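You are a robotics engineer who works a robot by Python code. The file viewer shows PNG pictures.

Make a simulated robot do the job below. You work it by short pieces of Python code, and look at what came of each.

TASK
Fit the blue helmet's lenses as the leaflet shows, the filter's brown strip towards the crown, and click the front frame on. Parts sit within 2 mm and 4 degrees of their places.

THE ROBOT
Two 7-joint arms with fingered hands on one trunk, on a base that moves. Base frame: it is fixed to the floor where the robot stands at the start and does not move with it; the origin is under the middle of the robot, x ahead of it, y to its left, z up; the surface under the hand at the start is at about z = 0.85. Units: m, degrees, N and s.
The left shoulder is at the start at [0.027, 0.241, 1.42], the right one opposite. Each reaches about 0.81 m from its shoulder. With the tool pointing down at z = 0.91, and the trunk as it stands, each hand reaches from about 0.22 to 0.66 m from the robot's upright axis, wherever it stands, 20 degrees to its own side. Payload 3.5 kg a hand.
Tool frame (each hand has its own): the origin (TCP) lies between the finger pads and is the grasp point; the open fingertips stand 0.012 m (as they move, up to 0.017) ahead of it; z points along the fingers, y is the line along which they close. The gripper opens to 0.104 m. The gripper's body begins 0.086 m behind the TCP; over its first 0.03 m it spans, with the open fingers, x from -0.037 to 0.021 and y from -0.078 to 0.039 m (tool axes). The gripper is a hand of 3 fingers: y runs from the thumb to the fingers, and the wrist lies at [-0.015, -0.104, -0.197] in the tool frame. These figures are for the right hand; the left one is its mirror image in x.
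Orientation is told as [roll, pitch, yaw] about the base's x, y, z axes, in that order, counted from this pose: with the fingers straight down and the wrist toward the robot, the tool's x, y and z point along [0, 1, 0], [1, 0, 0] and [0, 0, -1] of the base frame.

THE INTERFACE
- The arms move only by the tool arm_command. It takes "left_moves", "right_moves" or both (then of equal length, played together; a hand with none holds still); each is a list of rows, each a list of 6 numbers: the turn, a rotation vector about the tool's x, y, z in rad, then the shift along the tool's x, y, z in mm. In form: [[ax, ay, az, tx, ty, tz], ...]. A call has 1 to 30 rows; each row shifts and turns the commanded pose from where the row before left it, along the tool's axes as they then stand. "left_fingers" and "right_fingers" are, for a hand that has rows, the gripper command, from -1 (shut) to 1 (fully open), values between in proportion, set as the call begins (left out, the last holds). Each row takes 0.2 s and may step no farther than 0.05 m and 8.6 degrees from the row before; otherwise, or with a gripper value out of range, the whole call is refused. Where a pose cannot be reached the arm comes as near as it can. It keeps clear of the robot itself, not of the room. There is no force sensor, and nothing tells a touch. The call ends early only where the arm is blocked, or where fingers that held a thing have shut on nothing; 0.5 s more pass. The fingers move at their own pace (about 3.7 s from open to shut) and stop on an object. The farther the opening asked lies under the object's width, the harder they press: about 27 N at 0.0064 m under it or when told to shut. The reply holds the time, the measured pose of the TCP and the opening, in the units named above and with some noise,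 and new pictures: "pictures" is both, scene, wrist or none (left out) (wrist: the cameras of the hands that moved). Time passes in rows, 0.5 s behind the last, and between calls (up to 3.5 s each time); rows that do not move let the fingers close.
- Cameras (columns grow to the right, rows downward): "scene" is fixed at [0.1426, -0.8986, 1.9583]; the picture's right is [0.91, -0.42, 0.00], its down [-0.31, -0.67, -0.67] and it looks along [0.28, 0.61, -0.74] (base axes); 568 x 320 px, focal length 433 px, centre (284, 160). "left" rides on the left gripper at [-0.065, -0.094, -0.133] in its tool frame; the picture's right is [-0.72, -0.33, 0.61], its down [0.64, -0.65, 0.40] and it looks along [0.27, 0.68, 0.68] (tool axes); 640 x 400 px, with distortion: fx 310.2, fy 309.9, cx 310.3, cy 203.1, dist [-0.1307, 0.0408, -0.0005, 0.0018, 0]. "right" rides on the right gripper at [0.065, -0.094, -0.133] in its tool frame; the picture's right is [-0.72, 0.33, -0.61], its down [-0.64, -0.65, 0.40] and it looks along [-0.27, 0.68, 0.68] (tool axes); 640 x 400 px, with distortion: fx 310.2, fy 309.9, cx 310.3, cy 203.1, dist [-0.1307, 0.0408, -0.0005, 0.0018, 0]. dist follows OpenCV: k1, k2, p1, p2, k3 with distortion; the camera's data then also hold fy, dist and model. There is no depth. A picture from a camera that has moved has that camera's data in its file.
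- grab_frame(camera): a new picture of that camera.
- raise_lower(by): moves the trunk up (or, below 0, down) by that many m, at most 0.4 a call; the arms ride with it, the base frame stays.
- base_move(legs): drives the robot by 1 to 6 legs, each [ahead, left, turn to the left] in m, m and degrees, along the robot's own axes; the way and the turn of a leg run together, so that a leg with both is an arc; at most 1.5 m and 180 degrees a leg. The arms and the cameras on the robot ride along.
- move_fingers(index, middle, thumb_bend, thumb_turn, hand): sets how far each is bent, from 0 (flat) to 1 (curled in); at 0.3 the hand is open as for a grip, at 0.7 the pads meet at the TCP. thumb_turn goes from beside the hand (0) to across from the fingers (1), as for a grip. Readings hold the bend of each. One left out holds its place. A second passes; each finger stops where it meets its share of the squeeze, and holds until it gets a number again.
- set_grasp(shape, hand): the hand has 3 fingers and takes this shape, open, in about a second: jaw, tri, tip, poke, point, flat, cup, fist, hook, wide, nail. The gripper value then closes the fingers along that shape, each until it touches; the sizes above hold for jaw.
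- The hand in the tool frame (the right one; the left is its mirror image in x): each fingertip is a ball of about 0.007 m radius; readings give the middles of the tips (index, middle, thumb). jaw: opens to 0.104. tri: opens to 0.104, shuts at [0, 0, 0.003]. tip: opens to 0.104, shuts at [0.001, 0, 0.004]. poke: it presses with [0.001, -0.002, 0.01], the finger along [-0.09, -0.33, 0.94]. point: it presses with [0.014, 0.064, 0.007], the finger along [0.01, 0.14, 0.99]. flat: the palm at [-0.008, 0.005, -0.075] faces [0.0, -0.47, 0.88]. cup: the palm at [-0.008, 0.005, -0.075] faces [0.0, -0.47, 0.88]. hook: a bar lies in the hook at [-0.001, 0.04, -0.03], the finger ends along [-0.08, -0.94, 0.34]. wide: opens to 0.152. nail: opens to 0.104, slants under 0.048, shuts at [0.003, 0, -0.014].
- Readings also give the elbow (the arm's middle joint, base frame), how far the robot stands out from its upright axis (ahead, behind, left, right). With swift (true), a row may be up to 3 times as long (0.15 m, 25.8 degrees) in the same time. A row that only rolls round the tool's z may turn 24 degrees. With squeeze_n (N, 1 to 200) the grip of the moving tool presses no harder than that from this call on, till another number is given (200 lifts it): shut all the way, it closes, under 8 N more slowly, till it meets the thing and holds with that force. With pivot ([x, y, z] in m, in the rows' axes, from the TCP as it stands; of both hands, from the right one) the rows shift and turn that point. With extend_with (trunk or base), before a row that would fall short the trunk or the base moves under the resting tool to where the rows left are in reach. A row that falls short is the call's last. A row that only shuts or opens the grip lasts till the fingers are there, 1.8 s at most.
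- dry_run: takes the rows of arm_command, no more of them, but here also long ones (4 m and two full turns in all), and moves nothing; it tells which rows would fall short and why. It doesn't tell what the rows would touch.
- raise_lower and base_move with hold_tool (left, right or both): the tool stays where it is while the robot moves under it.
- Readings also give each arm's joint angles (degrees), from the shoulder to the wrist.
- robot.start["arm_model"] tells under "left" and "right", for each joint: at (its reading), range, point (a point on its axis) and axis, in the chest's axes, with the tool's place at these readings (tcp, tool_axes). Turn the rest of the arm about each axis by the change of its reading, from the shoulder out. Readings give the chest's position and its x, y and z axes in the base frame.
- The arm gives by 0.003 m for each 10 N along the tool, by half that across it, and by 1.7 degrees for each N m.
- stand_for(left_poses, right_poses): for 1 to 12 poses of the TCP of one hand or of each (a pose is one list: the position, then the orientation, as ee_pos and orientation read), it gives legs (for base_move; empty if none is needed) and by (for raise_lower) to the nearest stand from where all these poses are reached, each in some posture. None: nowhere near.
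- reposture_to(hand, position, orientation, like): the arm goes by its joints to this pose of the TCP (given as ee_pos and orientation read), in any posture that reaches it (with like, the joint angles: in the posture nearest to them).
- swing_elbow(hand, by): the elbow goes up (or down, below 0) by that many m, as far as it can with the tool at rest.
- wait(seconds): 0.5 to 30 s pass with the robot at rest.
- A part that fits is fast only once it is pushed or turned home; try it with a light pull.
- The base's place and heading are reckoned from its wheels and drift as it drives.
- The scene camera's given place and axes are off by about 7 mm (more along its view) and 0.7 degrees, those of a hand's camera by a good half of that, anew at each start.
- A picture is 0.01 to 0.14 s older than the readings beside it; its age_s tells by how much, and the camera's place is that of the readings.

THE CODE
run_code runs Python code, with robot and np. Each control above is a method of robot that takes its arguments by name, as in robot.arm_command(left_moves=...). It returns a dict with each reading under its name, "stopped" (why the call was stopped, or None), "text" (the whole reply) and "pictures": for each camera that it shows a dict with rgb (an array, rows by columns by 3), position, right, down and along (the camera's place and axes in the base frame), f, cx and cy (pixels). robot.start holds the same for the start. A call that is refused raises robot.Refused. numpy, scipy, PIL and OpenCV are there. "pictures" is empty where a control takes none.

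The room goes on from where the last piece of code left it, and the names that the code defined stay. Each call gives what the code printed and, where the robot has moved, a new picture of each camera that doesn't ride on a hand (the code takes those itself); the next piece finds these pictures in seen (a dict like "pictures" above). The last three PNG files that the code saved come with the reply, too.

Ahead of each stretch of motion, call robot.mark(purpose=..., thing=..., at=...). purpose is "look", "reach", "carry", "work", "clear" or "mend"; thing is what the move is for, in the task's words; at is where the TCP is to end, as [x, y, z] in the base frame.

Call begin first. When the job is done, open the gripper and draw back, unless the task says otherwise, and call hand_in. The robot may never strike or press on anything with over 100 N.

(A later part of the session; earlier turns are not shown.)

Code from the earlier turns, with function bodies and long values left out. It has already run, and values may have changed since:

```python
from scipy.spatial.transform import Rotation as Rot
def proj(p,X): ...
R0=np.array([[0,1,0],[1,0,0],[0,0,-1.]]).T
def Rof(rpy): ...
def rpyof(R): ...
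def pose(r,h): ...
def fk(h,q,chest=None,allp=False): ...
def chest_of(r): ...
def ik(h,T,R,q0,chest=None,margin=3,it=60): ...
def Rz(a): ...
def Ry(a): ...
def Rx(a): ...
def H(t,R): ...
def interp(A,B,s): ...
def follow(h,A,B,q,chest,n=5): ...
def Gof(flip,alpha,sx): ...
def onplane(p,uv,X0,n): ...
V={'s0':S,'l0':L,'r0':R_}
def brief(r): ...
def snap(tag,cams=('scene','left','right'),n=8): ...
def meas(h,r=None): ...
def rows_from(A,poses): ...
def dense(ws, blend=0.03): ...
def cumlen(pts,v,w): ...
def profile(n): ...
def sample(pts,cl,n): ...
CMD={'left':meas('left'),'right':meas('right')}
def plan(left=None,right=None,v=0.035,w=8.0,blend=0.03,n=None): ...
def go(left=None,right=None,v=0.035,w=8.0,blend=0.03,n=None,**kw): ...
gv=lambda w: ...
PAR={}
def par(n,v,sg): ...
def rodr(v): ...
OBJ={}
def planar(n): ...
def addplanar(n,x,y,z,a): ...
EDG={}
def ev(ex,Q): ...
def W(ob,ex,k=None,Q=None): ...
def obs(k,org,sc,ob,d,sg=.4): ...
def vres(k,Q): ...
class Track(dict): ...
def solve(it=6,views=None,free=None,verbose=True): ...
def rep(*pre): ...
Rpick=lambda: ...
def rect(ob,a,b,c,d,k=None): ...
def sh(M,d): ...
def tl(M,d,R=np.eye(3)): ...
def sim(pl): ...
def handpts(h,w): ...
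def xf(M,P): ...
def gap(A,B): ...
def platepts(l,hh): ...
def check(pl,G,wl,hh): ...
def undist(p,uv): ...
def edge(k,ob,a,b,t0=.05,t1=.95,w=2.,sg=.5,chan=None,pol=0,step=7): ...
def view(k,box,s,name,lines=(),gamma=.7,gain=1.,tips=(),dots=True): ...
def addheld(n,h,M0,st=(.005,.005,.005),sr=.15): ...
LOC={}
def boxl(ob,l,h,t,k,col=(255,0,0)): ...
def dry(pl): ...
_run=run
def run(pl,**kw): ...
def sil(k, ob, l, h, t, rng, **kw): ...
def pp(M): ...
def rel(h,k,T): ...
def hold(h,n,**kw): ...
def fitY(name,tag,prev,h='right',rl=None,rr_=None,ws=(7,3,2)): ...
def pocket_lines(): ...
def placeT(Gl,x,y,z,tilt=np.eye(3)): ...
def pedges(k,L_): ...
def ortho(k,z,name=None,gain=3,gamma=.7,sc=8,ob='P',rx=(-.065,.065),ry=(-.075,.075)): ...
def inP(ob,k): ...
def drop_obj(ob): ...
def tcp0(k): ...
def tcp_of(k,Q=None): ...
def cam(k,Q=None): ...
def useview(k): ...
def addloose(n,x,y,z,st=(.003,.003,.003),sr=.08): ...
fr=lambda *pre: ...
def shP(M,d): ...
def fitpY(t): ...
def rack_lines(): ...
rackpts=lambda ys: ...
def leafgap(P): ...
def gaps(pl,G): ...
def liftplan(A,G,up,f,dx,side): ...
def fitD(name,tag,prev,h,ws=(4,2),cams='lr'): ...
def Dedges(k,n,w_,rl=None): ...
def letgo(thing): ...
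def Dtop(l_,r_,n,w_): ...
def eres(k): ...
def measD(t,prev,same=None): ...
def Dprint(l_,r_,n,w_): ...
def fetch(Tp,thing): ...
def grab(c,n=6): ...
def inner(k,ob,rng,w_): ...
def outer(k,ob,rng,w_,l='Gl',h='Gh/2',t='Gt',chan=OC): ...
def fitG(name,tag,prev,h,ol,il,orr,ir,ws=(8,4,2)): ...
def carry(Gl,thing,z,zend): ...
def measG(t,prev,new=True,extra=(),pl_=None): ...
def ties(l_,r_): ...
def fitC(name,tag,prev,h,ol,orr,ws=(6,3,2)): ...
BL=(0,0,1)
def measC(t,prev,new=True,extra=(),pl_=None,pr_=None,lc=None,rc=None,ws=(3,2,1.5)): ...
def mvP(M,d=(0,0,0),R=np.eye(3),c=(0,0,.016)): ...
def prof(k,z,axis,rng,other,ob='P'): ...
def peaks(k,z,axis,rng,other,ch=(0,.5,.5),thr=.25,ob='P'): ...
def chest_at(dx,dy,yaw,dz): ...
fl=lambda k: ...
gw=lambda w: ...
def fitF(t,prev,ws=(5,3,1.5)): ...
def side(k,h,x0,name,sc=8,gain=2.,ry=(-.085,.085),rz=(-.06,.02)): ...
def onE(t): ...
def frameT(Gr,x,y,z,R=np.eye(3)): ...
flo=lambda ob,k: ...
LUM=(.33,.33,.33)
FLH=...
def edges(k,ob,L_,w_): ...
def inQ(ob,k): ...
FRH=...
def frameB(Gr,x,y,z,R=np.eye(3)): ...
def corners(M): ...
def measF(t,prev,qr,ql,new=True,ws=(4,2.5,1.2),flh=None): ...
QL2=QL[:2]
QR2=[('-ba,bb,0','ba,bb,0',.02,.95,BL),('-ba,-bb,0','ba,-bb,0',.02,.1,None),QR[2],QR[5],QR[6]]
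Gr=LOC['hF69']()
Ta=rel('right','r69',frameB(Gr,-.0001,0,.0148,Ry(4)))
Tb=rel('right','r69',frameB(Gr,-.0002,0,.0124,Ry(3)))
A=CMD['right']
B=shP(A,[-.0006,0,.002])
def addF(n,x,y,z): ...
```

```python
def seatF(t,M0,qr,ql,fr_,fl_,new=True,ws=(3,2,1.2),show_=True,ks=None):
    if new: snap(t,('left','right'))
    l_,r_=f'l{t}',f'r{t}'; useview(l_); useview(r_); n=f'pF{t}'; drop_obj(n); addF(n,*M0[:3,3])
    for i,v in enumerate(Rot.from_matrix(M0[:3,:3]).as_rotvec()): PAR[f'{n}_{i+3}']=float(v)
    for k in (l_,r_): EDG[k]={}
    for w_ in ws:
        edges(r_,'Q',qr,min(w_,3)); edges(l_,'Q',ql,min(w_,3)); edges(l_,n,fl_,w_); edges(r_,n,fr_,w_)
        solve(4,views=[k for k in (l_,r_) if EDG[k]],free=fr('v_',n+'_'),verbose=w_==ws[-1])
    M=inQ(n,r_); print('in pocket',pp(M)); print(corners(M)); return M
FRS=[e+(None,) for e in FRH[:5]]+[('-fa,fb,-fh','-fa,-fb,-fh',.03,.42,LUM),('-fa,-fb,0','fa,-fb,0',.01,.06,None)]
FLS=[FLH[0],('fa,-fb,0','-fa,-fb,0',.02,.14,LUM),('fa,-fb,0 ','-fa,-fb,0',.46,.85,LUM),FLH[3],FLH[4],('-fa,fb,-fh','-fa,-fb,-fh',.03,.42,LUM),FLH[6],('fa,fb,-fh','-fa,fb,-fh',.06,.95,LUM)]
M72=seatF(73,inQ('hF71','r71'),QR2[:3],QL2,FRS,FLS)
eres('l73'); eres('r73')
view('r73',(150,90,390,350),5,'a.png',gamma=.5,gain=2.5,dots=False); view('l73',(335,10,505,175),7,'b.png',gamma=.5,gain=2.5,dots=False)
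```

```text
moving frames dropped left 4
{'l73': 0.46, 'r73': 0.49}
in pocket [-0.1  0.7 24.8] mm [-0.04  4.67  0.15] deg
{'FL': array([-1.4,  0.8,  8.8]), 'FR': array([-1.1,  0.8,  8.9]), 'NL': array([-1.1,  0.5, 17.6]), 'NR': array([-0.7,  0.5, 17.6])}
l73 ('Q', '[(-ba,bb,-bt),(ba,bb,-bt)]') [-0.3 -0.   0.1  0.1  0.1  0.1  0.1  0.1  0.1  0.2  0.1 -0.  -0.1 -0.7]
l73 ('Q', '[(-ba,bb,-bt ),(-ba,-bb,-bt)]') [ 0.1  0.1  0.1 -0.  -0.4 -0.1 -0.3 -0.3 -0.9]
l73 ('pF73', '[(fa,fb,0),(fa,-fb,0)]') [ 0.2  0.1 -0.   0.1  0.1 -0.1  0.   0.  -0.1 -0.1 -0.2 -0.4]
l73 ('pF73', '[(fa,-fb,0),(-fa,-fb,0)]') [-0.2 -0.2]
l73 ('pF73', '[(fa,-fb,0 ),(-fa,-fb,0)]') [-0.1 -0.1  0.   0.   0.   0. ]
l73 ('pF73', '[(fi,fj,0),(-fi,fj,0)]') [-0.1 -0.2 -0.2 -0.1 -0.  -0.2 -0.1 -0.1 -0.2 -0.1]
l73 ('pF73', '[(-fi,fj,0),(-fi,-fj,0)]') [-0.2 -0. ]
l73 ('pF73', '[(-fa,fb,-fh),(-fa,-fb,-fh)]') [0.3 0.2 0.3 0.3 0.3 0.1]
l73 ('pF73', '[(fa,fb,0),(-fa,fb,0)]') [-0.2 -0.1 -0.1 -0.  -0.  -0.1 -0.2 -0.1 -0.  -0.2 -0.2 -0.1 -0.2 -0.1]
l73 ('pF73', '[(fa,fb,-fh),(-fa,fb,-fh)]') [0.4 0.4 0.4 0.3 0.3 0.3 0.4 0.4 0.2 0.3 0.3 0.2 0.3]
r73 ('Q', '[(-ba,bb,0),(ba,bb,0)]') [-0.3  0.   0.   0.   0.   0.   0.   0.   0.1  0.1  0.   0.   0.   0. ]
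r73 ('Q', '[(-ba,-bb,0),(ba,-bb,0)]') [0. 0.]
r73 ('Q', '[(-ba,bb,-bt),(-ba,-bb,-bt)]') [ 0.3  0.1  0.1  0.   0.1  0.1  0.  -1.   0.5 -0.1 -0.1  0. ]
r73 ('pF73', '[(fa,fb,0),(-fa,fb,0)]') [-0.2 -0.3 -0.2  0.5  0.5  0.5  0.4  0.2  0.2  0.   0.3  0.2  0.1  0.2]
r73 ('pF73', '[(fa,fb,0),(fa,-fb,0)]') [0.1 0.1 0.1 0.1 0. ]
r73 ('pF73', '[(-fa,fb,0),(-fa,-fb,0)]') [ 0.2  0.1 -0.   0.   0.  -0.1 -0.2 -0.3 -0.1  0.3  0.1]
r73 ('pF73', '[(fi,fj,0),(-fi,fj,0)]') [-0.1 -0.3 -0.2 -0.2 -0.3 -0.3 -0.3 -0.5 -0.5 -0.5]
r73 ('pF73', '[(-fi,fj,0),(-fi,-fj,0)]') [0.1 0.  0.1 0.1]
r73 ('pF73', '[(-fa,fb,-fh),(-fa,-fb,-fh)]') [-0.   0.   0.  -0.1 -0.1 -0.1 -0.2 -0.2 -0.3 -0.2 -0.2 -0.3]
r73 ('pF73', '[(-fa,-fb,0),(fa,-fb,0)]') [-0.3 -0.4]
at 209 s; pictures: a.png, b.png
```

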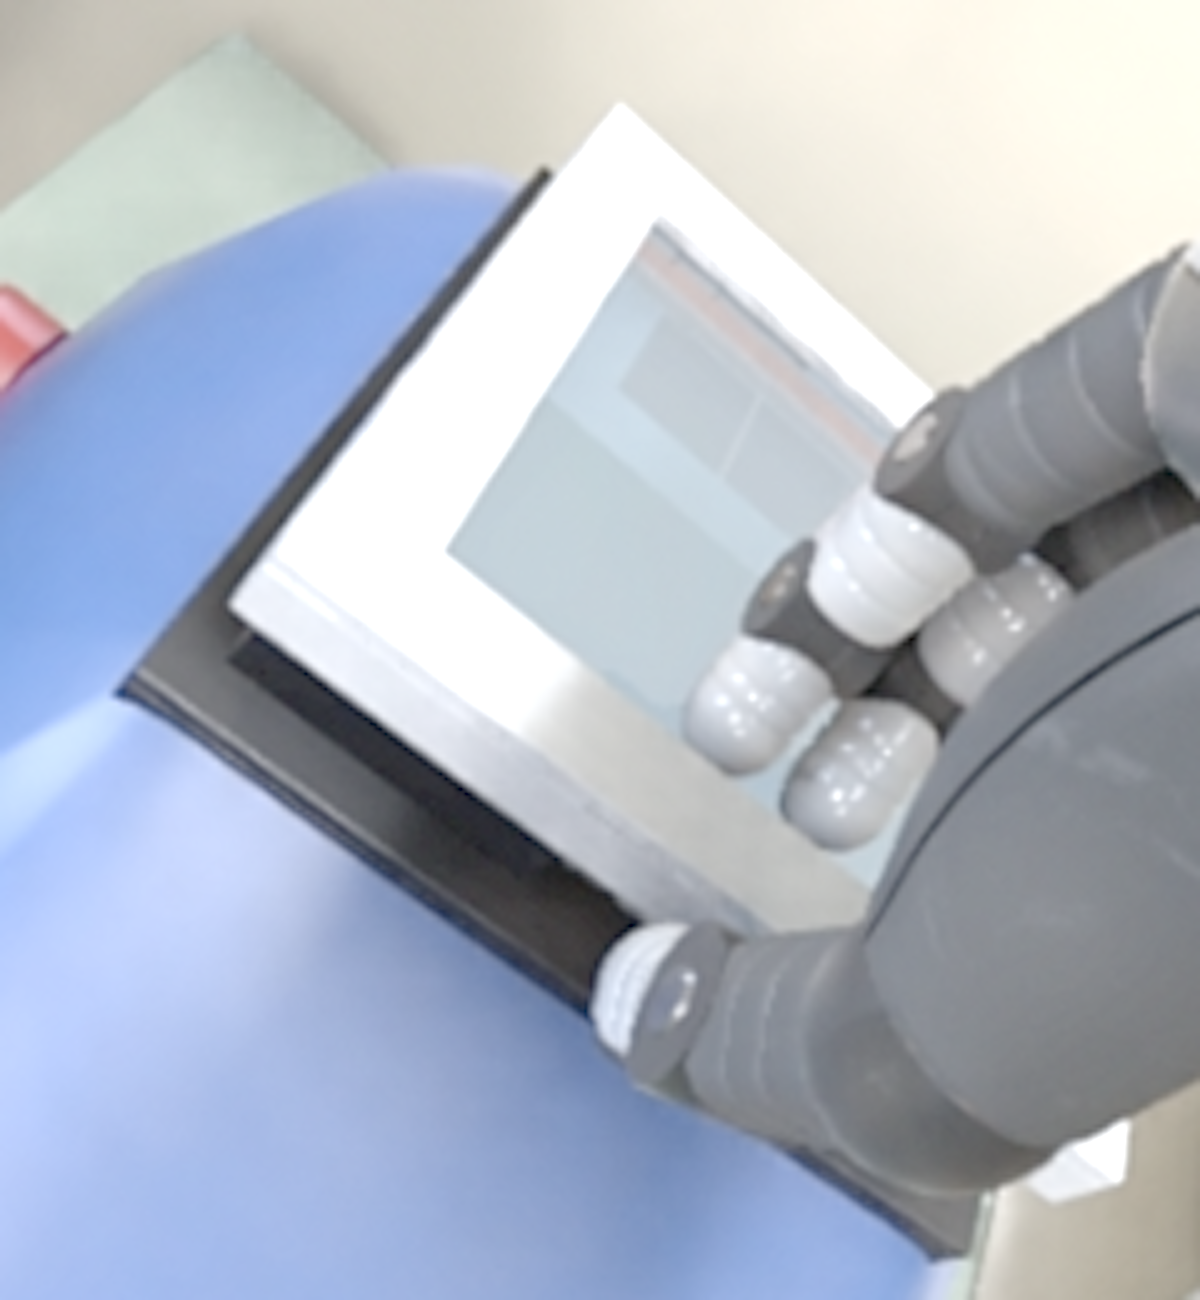

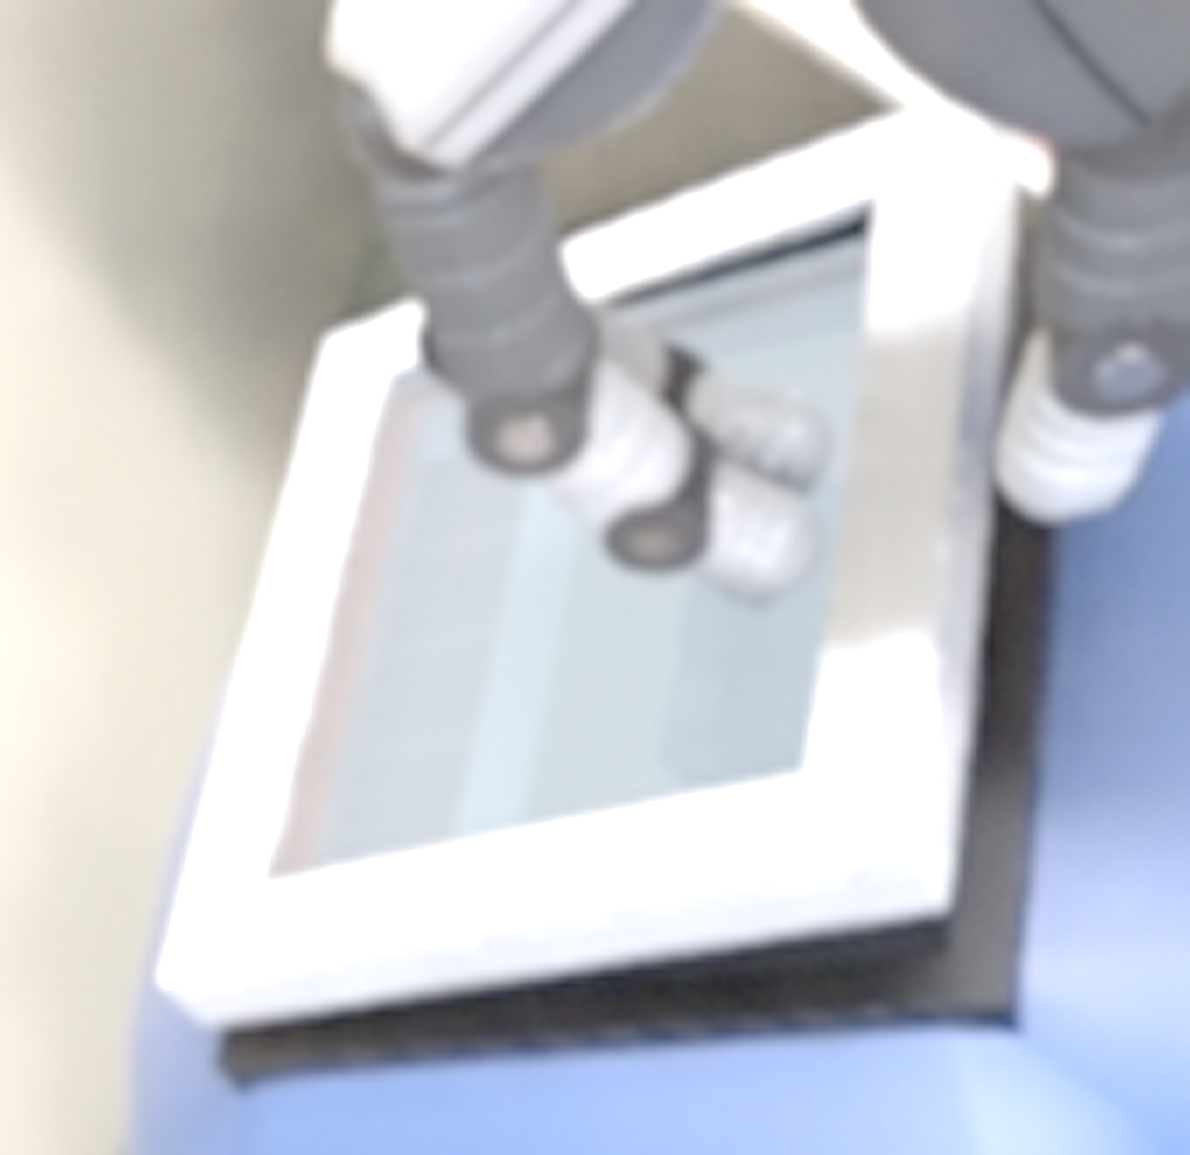

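```python
Qm=OBJ['Q'](PAR,None); Qi=np.linalg.inv(Qm)
Rv=Qm@H([-.035,-.20,.105],Rz(40)@R0)
Lh=Qm@H([0,-.001,.048],Ry(-.5)@R0)
A=CMD['right']
up=[shP(A,[0,0,.003]),shP(A,[0,-.0005,.011]),shP(A,[0,-.002,.022])]
CMD['right']=up[-1]; rest=plan(right=[shP(A,[0,-.012,.05]),Rv],blend=.02,n=13)['right'][1:]; CMD['right']=A
pr=up+rest
plf=plan(left=[sh(Lh,[0,0,.03]),Lh],blend=.025,n=13)['left']
N=21
pl={'right':pr+[pr[-1]]*(N-len(pr)),'left':[CMD['left']]*(N-len(plf))+plf}
dry(pl)
print('leaf',[round(leafgap(xf(M,handpts('right',.026))),3) for M in pr])
print('hands',[round(gap(xf(a,handpts('left',.08)),xf(b,handpts('right',.026))),3) for a,b in zip(pl['left'],pl['right'])])
print([np.round((Qi@M)[:3,3]*1000) for M in pr[:8]]); print([np.round((Qi@M)[:3,3]*1000) for M in plf])
```

```text
21 rows: every row is in reach
leaf [0.041, 0.045, 0.051, 0.058, 0.064, 0.066, 0.066, 0.066, 0.067, 0.067, 0.069, 0.07, 0.071, 0.072, 0.072]
hands [0.129, 0.126, 0.122, 0.122, 0.133, 0.161, 0.185, 0.205, 0.221, 0.23, 0.233, 0.234, 0.233, 0.226, 0.206, 0.175, 0.145, 0.115, 0.099, 0.099, 0.099]
[array([-45.,   0.,  28.]), array([-45.,  -0.,  36.]), array([-45.,  -2.,  47.]), array([-45.,  -6.,  61.]), array([-45., -18.,  74.]), array([-44., -39.,  80.]), array([-43., -60.,  83.]), array([-41., -82.,  86.])]
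[array([-10., 194., 105.]), array([ -9., 183., 103.]), array([ -9., 164., 101.]), array([ -7., 142.,  98.]), array([ -6., 120.,  95.]), array([-5., 97., 91.]), array([-4., 75., 88.]), array([-3., 53., 85.]), array([-2., 31., 82.]), array([-1.,  9., 77.]), array([ 0., -1., 63.]), array([ 0., -1., 52.]), array([ 0., -1., 48.])]
at 209 s; pictures: scene
```

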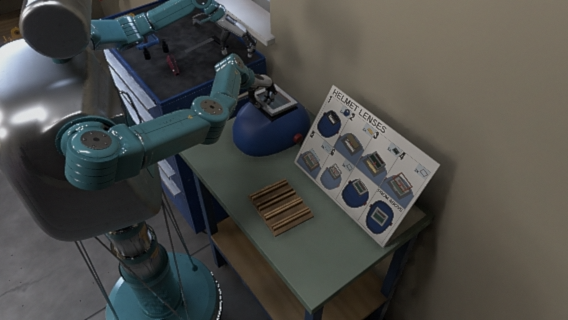

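```python
N=18
pl={'right':pr+[pr[-1]]*(N-len(pr)),'left':[CMD['left']]*(N-len(plf))+plf}
print(min(round(gap(xf(a,handpts('left',.08)),xf(b,handpts('right',.026))),3) for a,b in zip(pl['left'],pl['right'])))
robot.mark(purpose='reach',thing='front frame',at=[float(x) for x in Lh[:3,3]])
r=run(pl)
snap(74,('left','right','scene')); useview('l74'); useview('r74')
print(proj(cam('r74'),Qm[:3,3]))
view('l74',(200,100,520,400),4,'a.png',gamma=.5,gain=1.2,lines=flo('pF73','l74'),tips=('left',)); view('r74',(0,0,400,250),3,'b.png',gamma=.5,gain=1.2,lines=flo('pF73','r74'))
```

```text
0.099
18 rows: every row is in reach
t 212.5 stopped None
left [0.5881, 0.1625, 1.0207] [0.2, -0.8, 13.0] w 0.078 bend [0.4, 0.4, 0.4, 0.98] q [46.0, 14.7, -37.8, 84.1, 9.1, -85.1, 45.8]
    tips [[-0.006, 0.0464, 0.0043], [0.0104, 0.0468, 0.0042], [0.0, -0.047, 0.0026]]
right [0.5959, -0.0378, 1.0778] [-0.1, -0.1, 53.0] w 0.0252 bend [0.6, 0.61, 0.61, 1.0] q [77.4, 17.3, -74.5, 63.4, 78.8, -56.5, -11.1]
    tips [[0.0056, 0.0198, 0.0044], [-0.0115, 0.0202, 0.0034], [0.0008, -0.0216, 0.003]]
right err mm [-0.3  0.7 -1.9] deg [ 0.02 -0.14  0.24]
left err mm [ 1.7 -0.8 -2. ] deg [ 0.26 -0.25  0.25]
[203.8461  99.0569]
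at 213 s; pictures: scene, a.png, b.png
```

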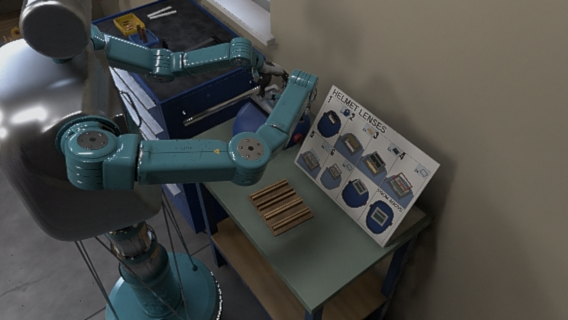

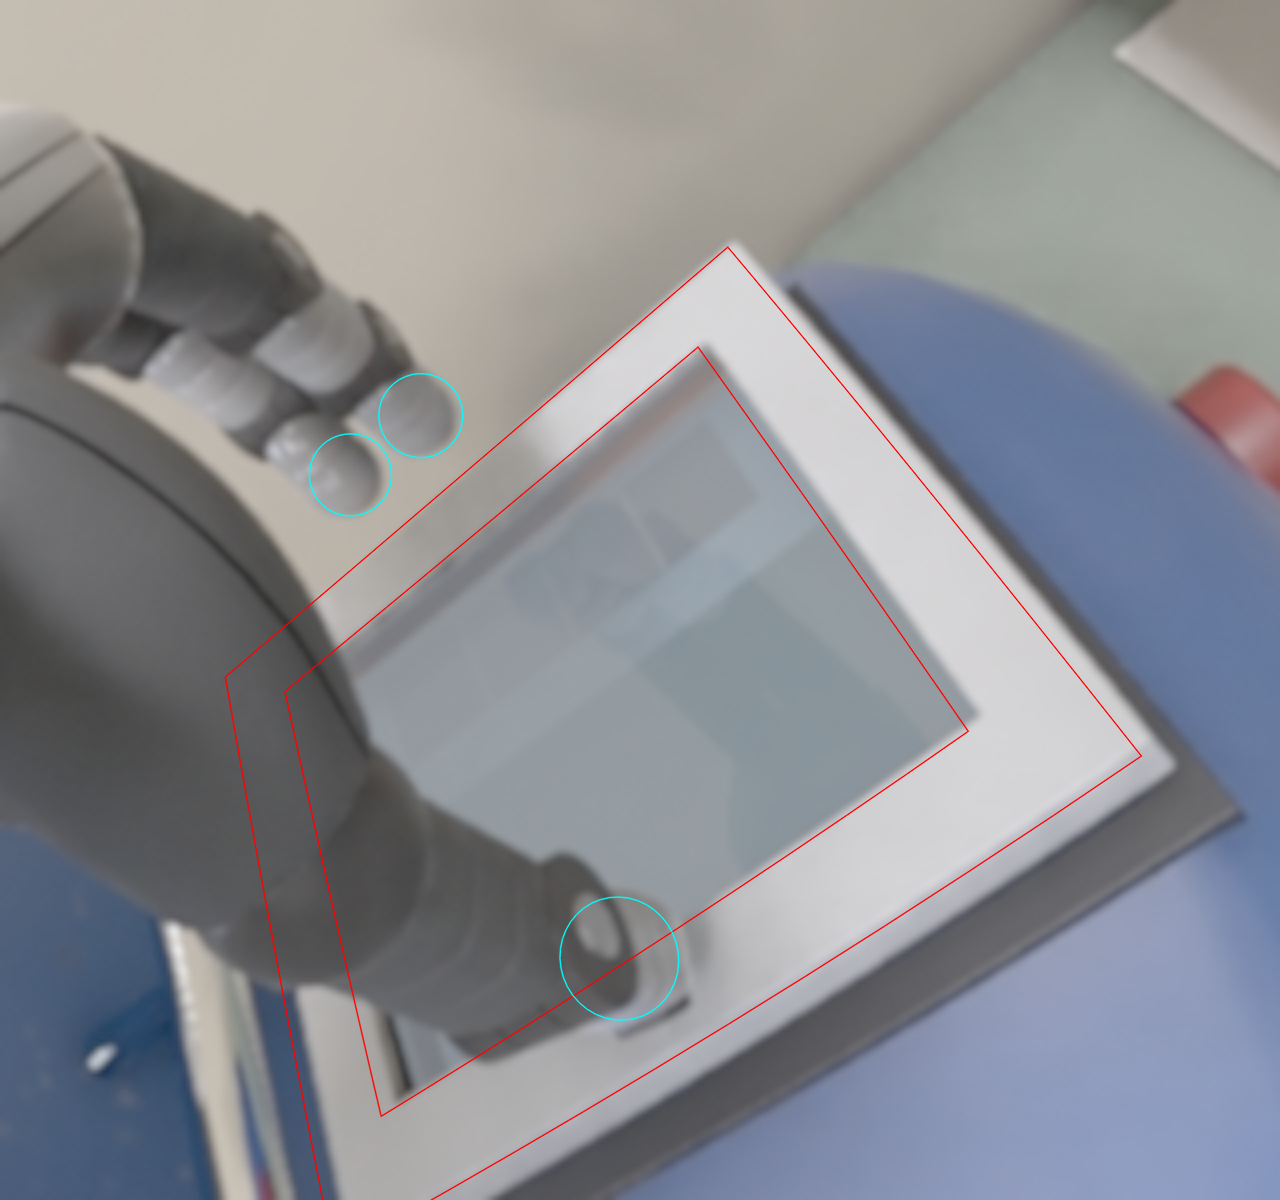

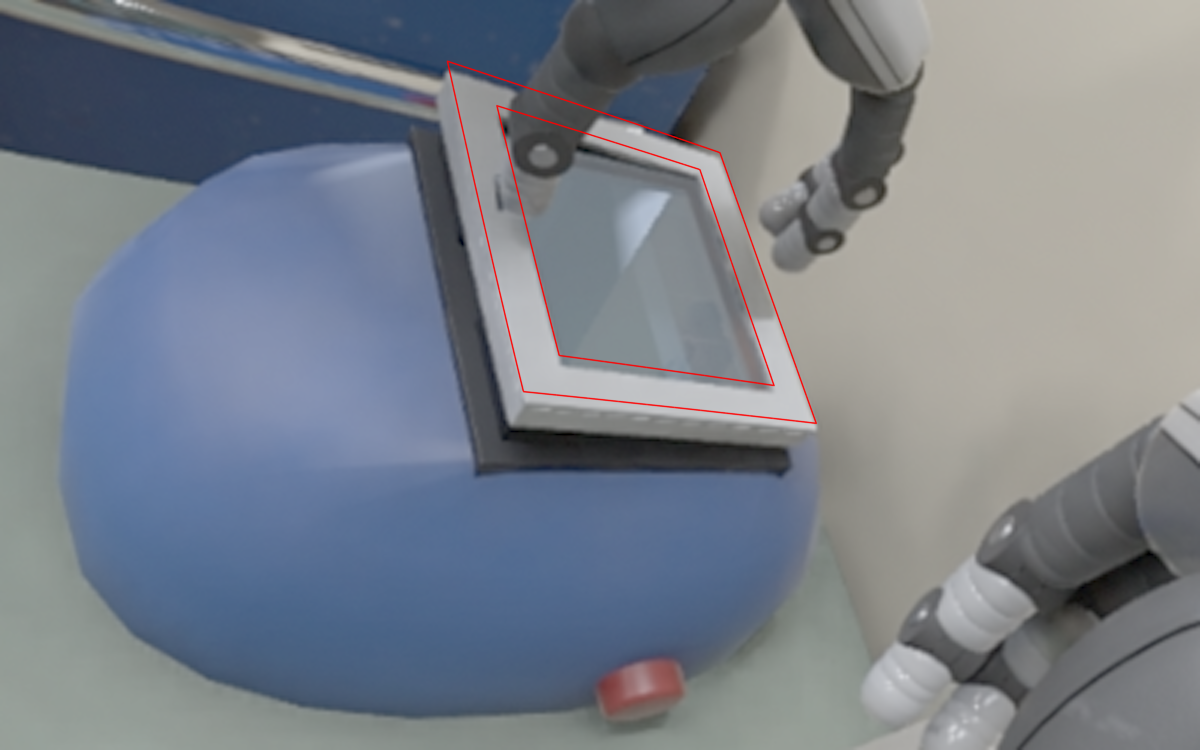

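```python
Q1={k:PAR['Q'+k] for k in 'xyza'}
for k in 'xyza': PAR['Q'+k]=PAR['P'+k]
QLl=[('-ba,-bb,0','ba,-bb,0',.03,.95,BL),('-ba,-bb,-bt','-ba,bb,-bt',.04,.72,BL)]
QRr=[('-ba,-bb,-bt','ba,-bb,-bt',.04,.94,BL),('-ba,-bb,-bt ','-ba,bb,-bt',.04,.85,BL)]
FLl=[('fa,-fb,0','fa,fb,0',.04,.36,LUM),('fa,-fb,0 ','-fa,-fb,0',.05,.85,LUM),('-fa,-fb,-fh','-fa,fb,-fh',.03,.8,LUM),('-fi,-fj,0','fi,-fj,0',.05,.9,LUM),('-fi,-fj,0 ','-fi,fj,0',.03,.35,LUM),('-fa,fb,0','fa,fb,0',.06,.33,LUM)]
FRr=[('fa,-fb,0','fa,fb,0',.04,.3,LUM),('-fa,-fb,-fh','-fa,fb,-fh',.03,.9,LUM),('-fa,-fb,-fh ','fa,-fb,-fh',.03,.85,LUM),('-fa,-fb,0','fa,-fb,0',.05,.95,LUM),('-fi,-fj,0','fi,-fj,0',.05,.9,LUM),('-fi,-fj,0 ','-fi,fj,0',.03,.35,LUM),('-fa,fb,0','fa,fb,0',.02,.2,LUM),('-fa,fb,0 ','fa,fb,0',.6,.95,LUM)]
M74=seatF(74,M72,QRr,QLl,FRr,FLl,new=False)
solve(4,views=['l74','r74'],free=fr('v_','pF74_','Q')); rep('Q','v_l74','v_r74'); print(pp(inQ('pF74','l74')))
Qm=OBJ['Q'](PAR,None); Qi=np.linalg.inv(Qm)
def tipsQ(k,h='left'): print(pp(Qi@tcp_of(k)@H([0,0,0],R0.T)),[np.round((Qi@tcp_of(k)@np.r_[x,1])[:3]*1000,1) for x in V[k]['rd'][h+'_fingertips']])
tipsQ('l74'); eres('l74'); eres('r74')
def v2(t,dots=True): view(f'l{t}',(210,90,530,400),4,'a.png',gamma=.6,gain=1.1,dots=dots); view(f'r{t}',(120,10,310,175),7,'b.png',gamma=.6,gain=1.2,dots=dots)
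v2(74)
```

```text
{'l74': 0.33, 'r74': 0.38}
in pocket [ 0.3  0.1 24.4] mm [-0.17  4.65  0.49] deg
{'FL': array([-1.4,  0.6,  8.3]), 'FR': array([-0.3,  0.6,  8.6]), 'NL': array([-1. , -0.4, 17. ]), 'NR': array([ 0.1, -0.3, 17.3])}
{'l74': 0.21, 'r74': 0.37}
v_l74=-0.0±1.2  v_r74=0.1±1.2  Qx=586.6±0.5  Qy=162.5±0.5  Qz=974.1±0.5  Qa=224.3±1.8  v_l740=-0.4±0.4  v_l741=-0.5±0.5  v_l742=0.5±0.4  v_l743=0.0±1.2  v_l744=-0.0±1.1  v_l745=-0.6±1.1  v_r740=0.4±0.4  v_r741=0.5±0.5  v_r742=0.2±0.5  v_r743=0.0±1.1  v_r744=-0.2±1.1  v_r745=0.2±1.1
[ 0.2  0.1 24.8] mm [-0.08  4.59  0.32] deg
[ 1.9 -0.4 47.4] mm [ 0.26 -0.82  0.11] deg [array([48.4, -6.3, 43.7]), array([48.8, 10.1, 43.9]), array([-45. ,  -0.5,  44.1])]
l74 ('Q', '[(-ba,-bb,0),(ba,-bb,0)]') [ 0.1  0.2  0.  -0.   0.   0.1 -0.  -0.1 -0.1 -0.2 -0.2 -0.1 -0.2 -0.2]
l74 ('Q', '[(-ba,-bb,-bt),(-ba,bb,-bt)]') [-0.1 -0.   0.   0.1 -0.   0.  -0.   0.  -0.  -0.   0.  -0.   0.   0.1]
l74 ('pF74', '[(fa,-fb,0),(fa,fb,0)]') [-0.1 -0.1 -0.1 -0.1 -0.1  0.   0.  -0.1]
l74 ('pF74', '[(fa,-fb,0 ),(-fa,-fb,0)]') [ 0.1  0.1 -0.1 -0.2 -0.2 -0.2 -0.2 -0.2 -0.1 -0.2 -0.1 -0.1 -0.1 -0.2]
l74 ('pF74', '[(-fa,-fb,-fh),(-fa,fb,-fh)]') [ 0.1 -0.  -0.  -0.   0.1 -0.  -0.  -0.  -0.  -0.  -0.  -0.   0.1 -0. ]
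l74 ('pF74', '[(-fi,-fj,0),(fi,-fj,0)]') [-0.  -0.1 -0.1 -0.1 -0.1 -0.1 -0.1 -0.1 -0.1 -0.1 -0.1 -0.1 -0.1 -0.2]
l74 ('pF74', '[(-fi,-fj,0 ),(-fi,fj,0)]') [-0.1  0.   0.   0.   0.   0.   0.   0. ]
l74 ('pF74', '[(-fa,fb,0),(fa,fb,0)]') [ 0.2  0.1  0.1  0.1 -0. ]
r74 ('Q', '[(-ba,-bb,-bt),(ba,-bb,-bt)]') [ 0.4 -0.1 -0.4 -0.3  0.1  0.2  0.2  0.2  0.1  0.1  0.1  0.1  0.3]
r74 ('Q', '[(-ba,-bb,-bt ),(-ba,bb,-bt)]') [-0.2 -0.1 -0.1 -0.1  0.1 -0.1  0.1  0.1  0.1  0.   0.1  0.1  0.1]
r74 ('pF74', '[(fa,-fb,0),(fa,fb,0)]') [-0.1 -0.1 -0.1]
r74 ('pF74', '[(-fa,-fb,-fh),(-fa,fb,-fh)]') [-0.1 -0.1 -0.1 -0.1 -0.1  0.  -0.1 -0.1  0.1  0.1  0.1  0.1  0.1  0.1]
r74 ('pF74', '[(-fa,-fb,-fh ),(fa,-fb,-fh)]') [-0.   0.   0.1  0.1  0.1 -0.   0.1  0.1  0.1  0.2  0. ]
r74 ('pF74', '[(-fa,-fb,0),(fa,-fb,0)]') [-0.2 -0.1 -0.1 -0.2 -0.2 -0.1 -0.1 -0.2 -0.1 -0.2 -0.2 -0. ]
r74 ('pF74', '[(-fi,-fj,0),(fi,-fj,0)]') [0.2 0.1 0.2 0.1 0.  0.  0.1 0.1]
r74 ('pF74', '[(-fi,-fj,0 ),(-fi,fj,0)]') [-0.  -0.1 -0.  -0. ]
r74 ('pF74', '[(-fa,fb,0),(fa,fb,0)]') [0.1 0. ]
r74 ('pF74', '[(-fa,fb,0 ),(fa,fb,0)]') [-1.1 -0.1 -0.2  0. ]
at 213 s; pictures: a.png, b.png
```

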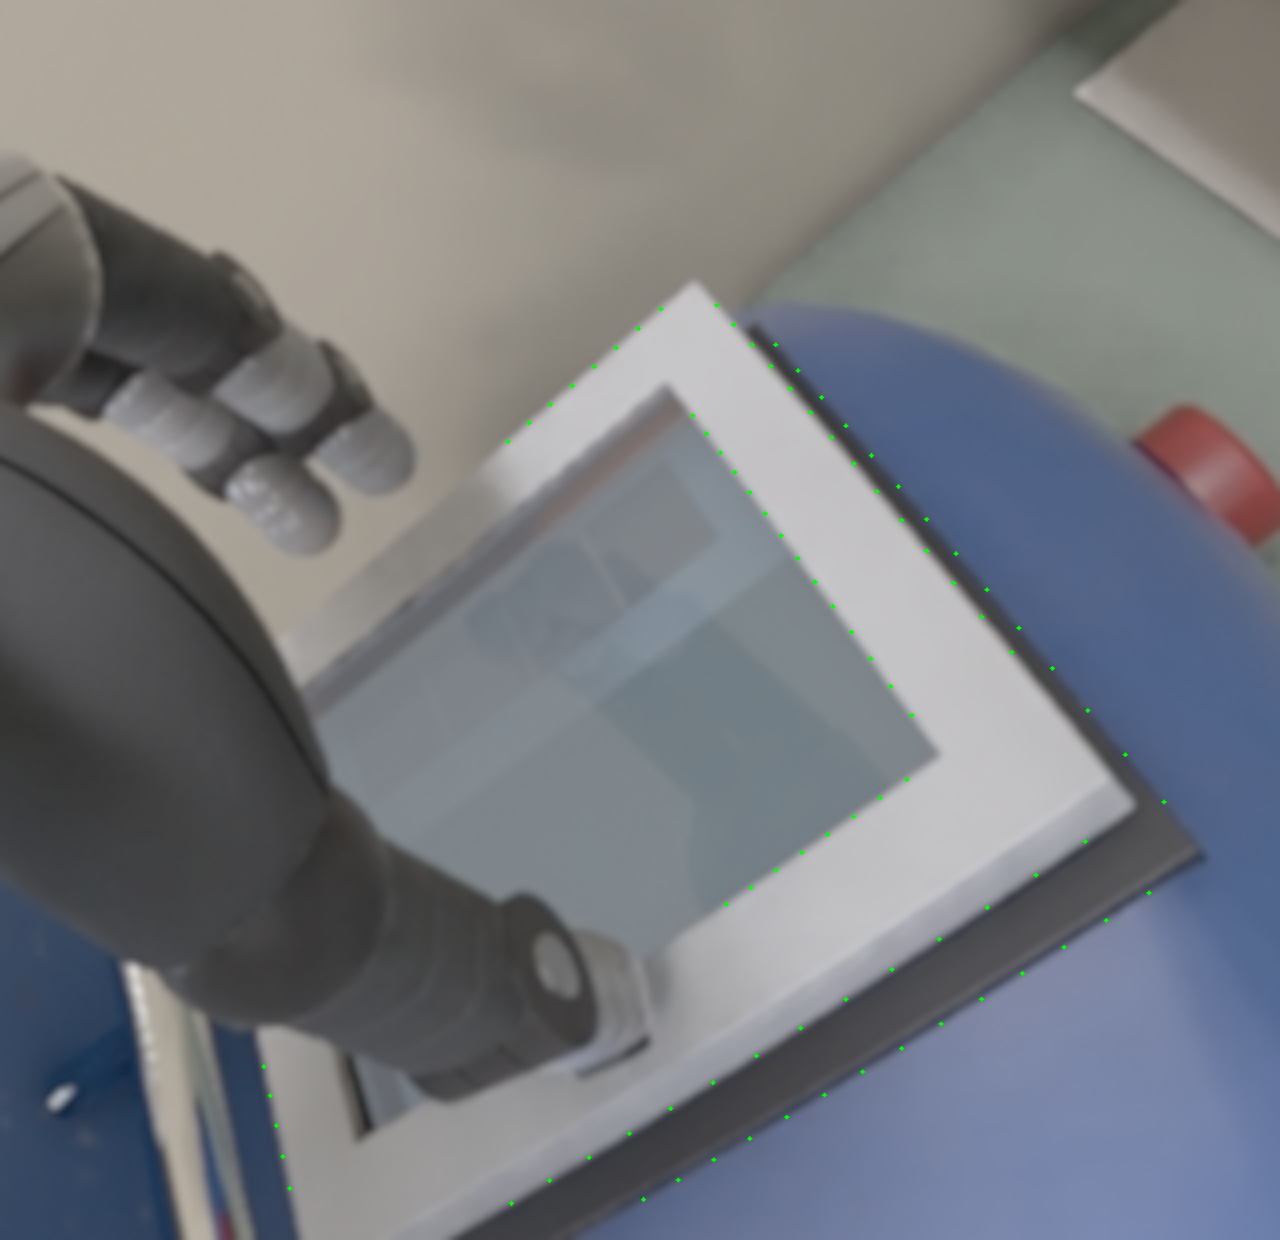

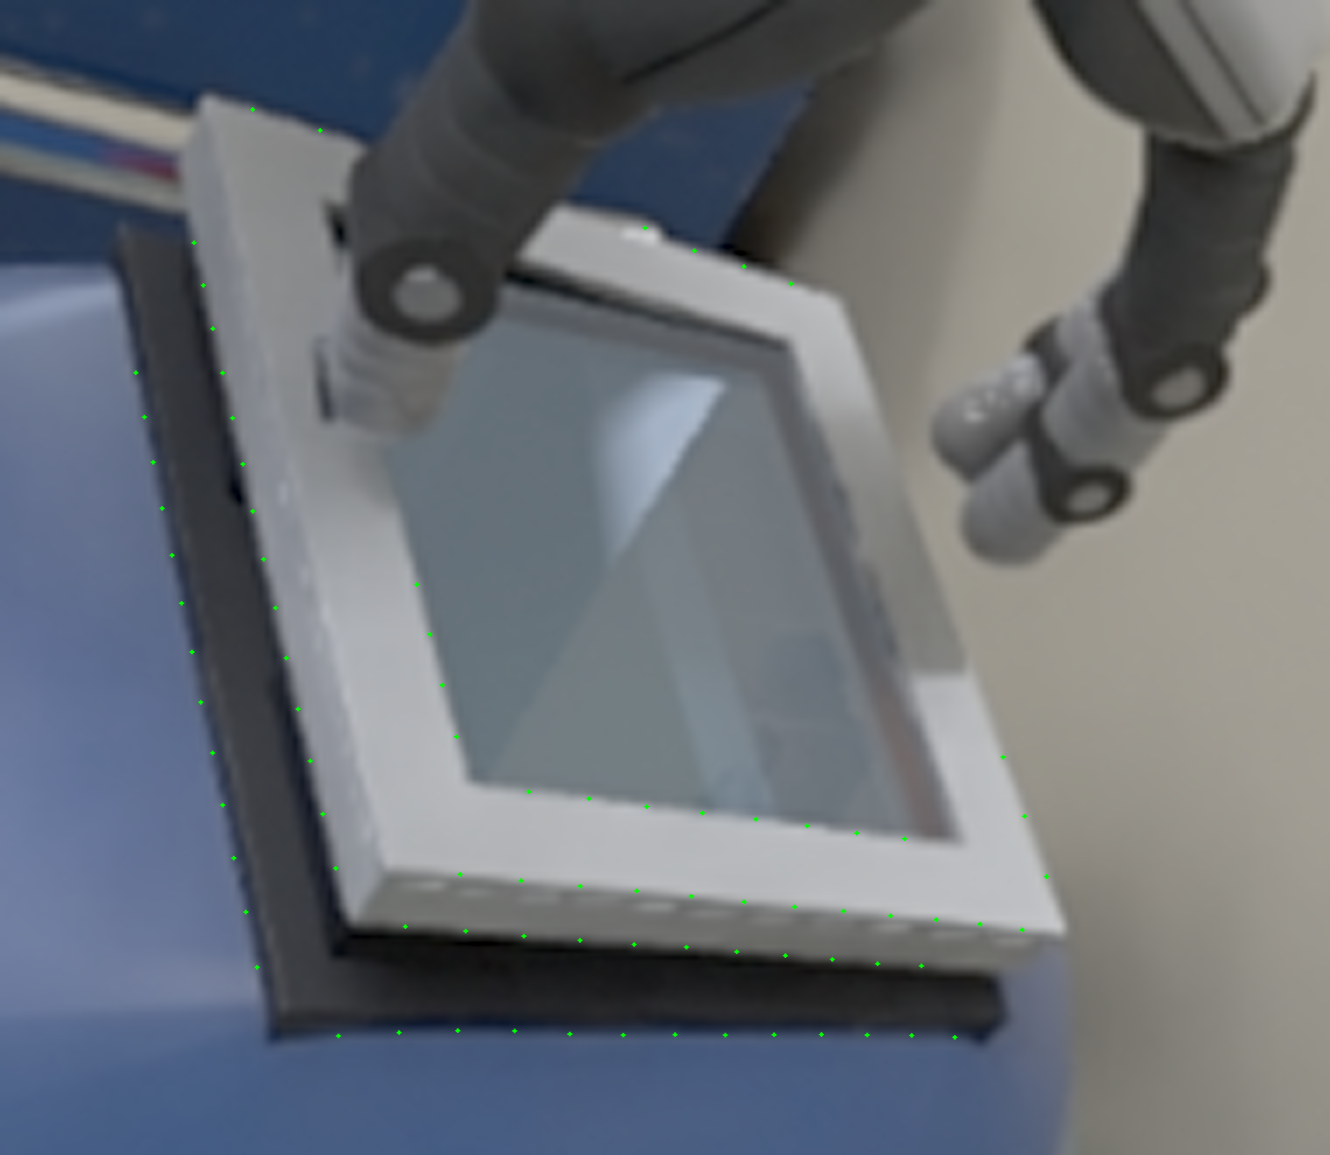

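```python
A0=CMD['left']
robot.mark(purpose='work',thing='front frame',at=[float(x) for x in (Qm@[0,0,.029,1])[:3]])
r=run({'left':[shP(A0,[-.0012,-.0003,-.003])]+[shP(A0,[-.0018,-.0005,-z]) for z in (.0065,.0095,.012,.0145,.017)]})
M0=H([0,0,.0235],np.eye(3))
snap(75,('left','right'))
M75=seatF(75,M0,QRr,QLl,FRr,FLl,new=False,ws=(5,3,2,1.2)); tipsQ('l75'); v2(75)
```

```text
6 rows: every row is in reach
t 214.2 stopped None
left [0.588, 0.1622, 1.0116] [0.1, -0.4, 12.9] w 0.0807 bend [0.4, 0.4, 0.39, 0.99] q [45.2, 14.5, -37.7, 83.0, 9.0, -83.7, 45.9]
    tips [[-0.006, 0.0464, 0.0043], [0.0104, 0.0468, 0.0042], [0.0001, -0.0494, 0.0032]]
right [0.5952, -0.039, 1.0789] [-0.2, -0.1, 53.0] w 0.0252 bend [0.6, 0.61, 0.61, 1.0] q [77.4, 17.3, -74.5, 63.4, 78.8, -56.5, -11.1]
    tips [[0.0056, 0.0198, 0.0044], [-0.0115, 0.0202, 0.0034], [0.0008, -0.0216, 0.003]]
left err mm [ 3.2 -0.2  5.9] deg [0.08 0.12 0.15]
{'l75': 0.2, 'r75': 0.23}
in pocket [-0.5  0.1 28.3] mm [0.04 0.72 0.37] deg
{'FL': array([-1.1,  0.4, 16.1]), 'FR': array([-0.3,  0.4, 16. ]), 'NL': array([-1.1, -0.3, 17.4]), 'NR': array([-0.3, -0.3, 17.4])}
[ 0.8 -1.3 37.9] mm [-0.   -0.41  0.05] deg [array([47.2, -7.3, 33.9]), array([47.6,  9.1, 34. ]), array([-48.6,  -1.3,  34.3])]
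at 214 s; pictures: scene, a.png, b.png
```

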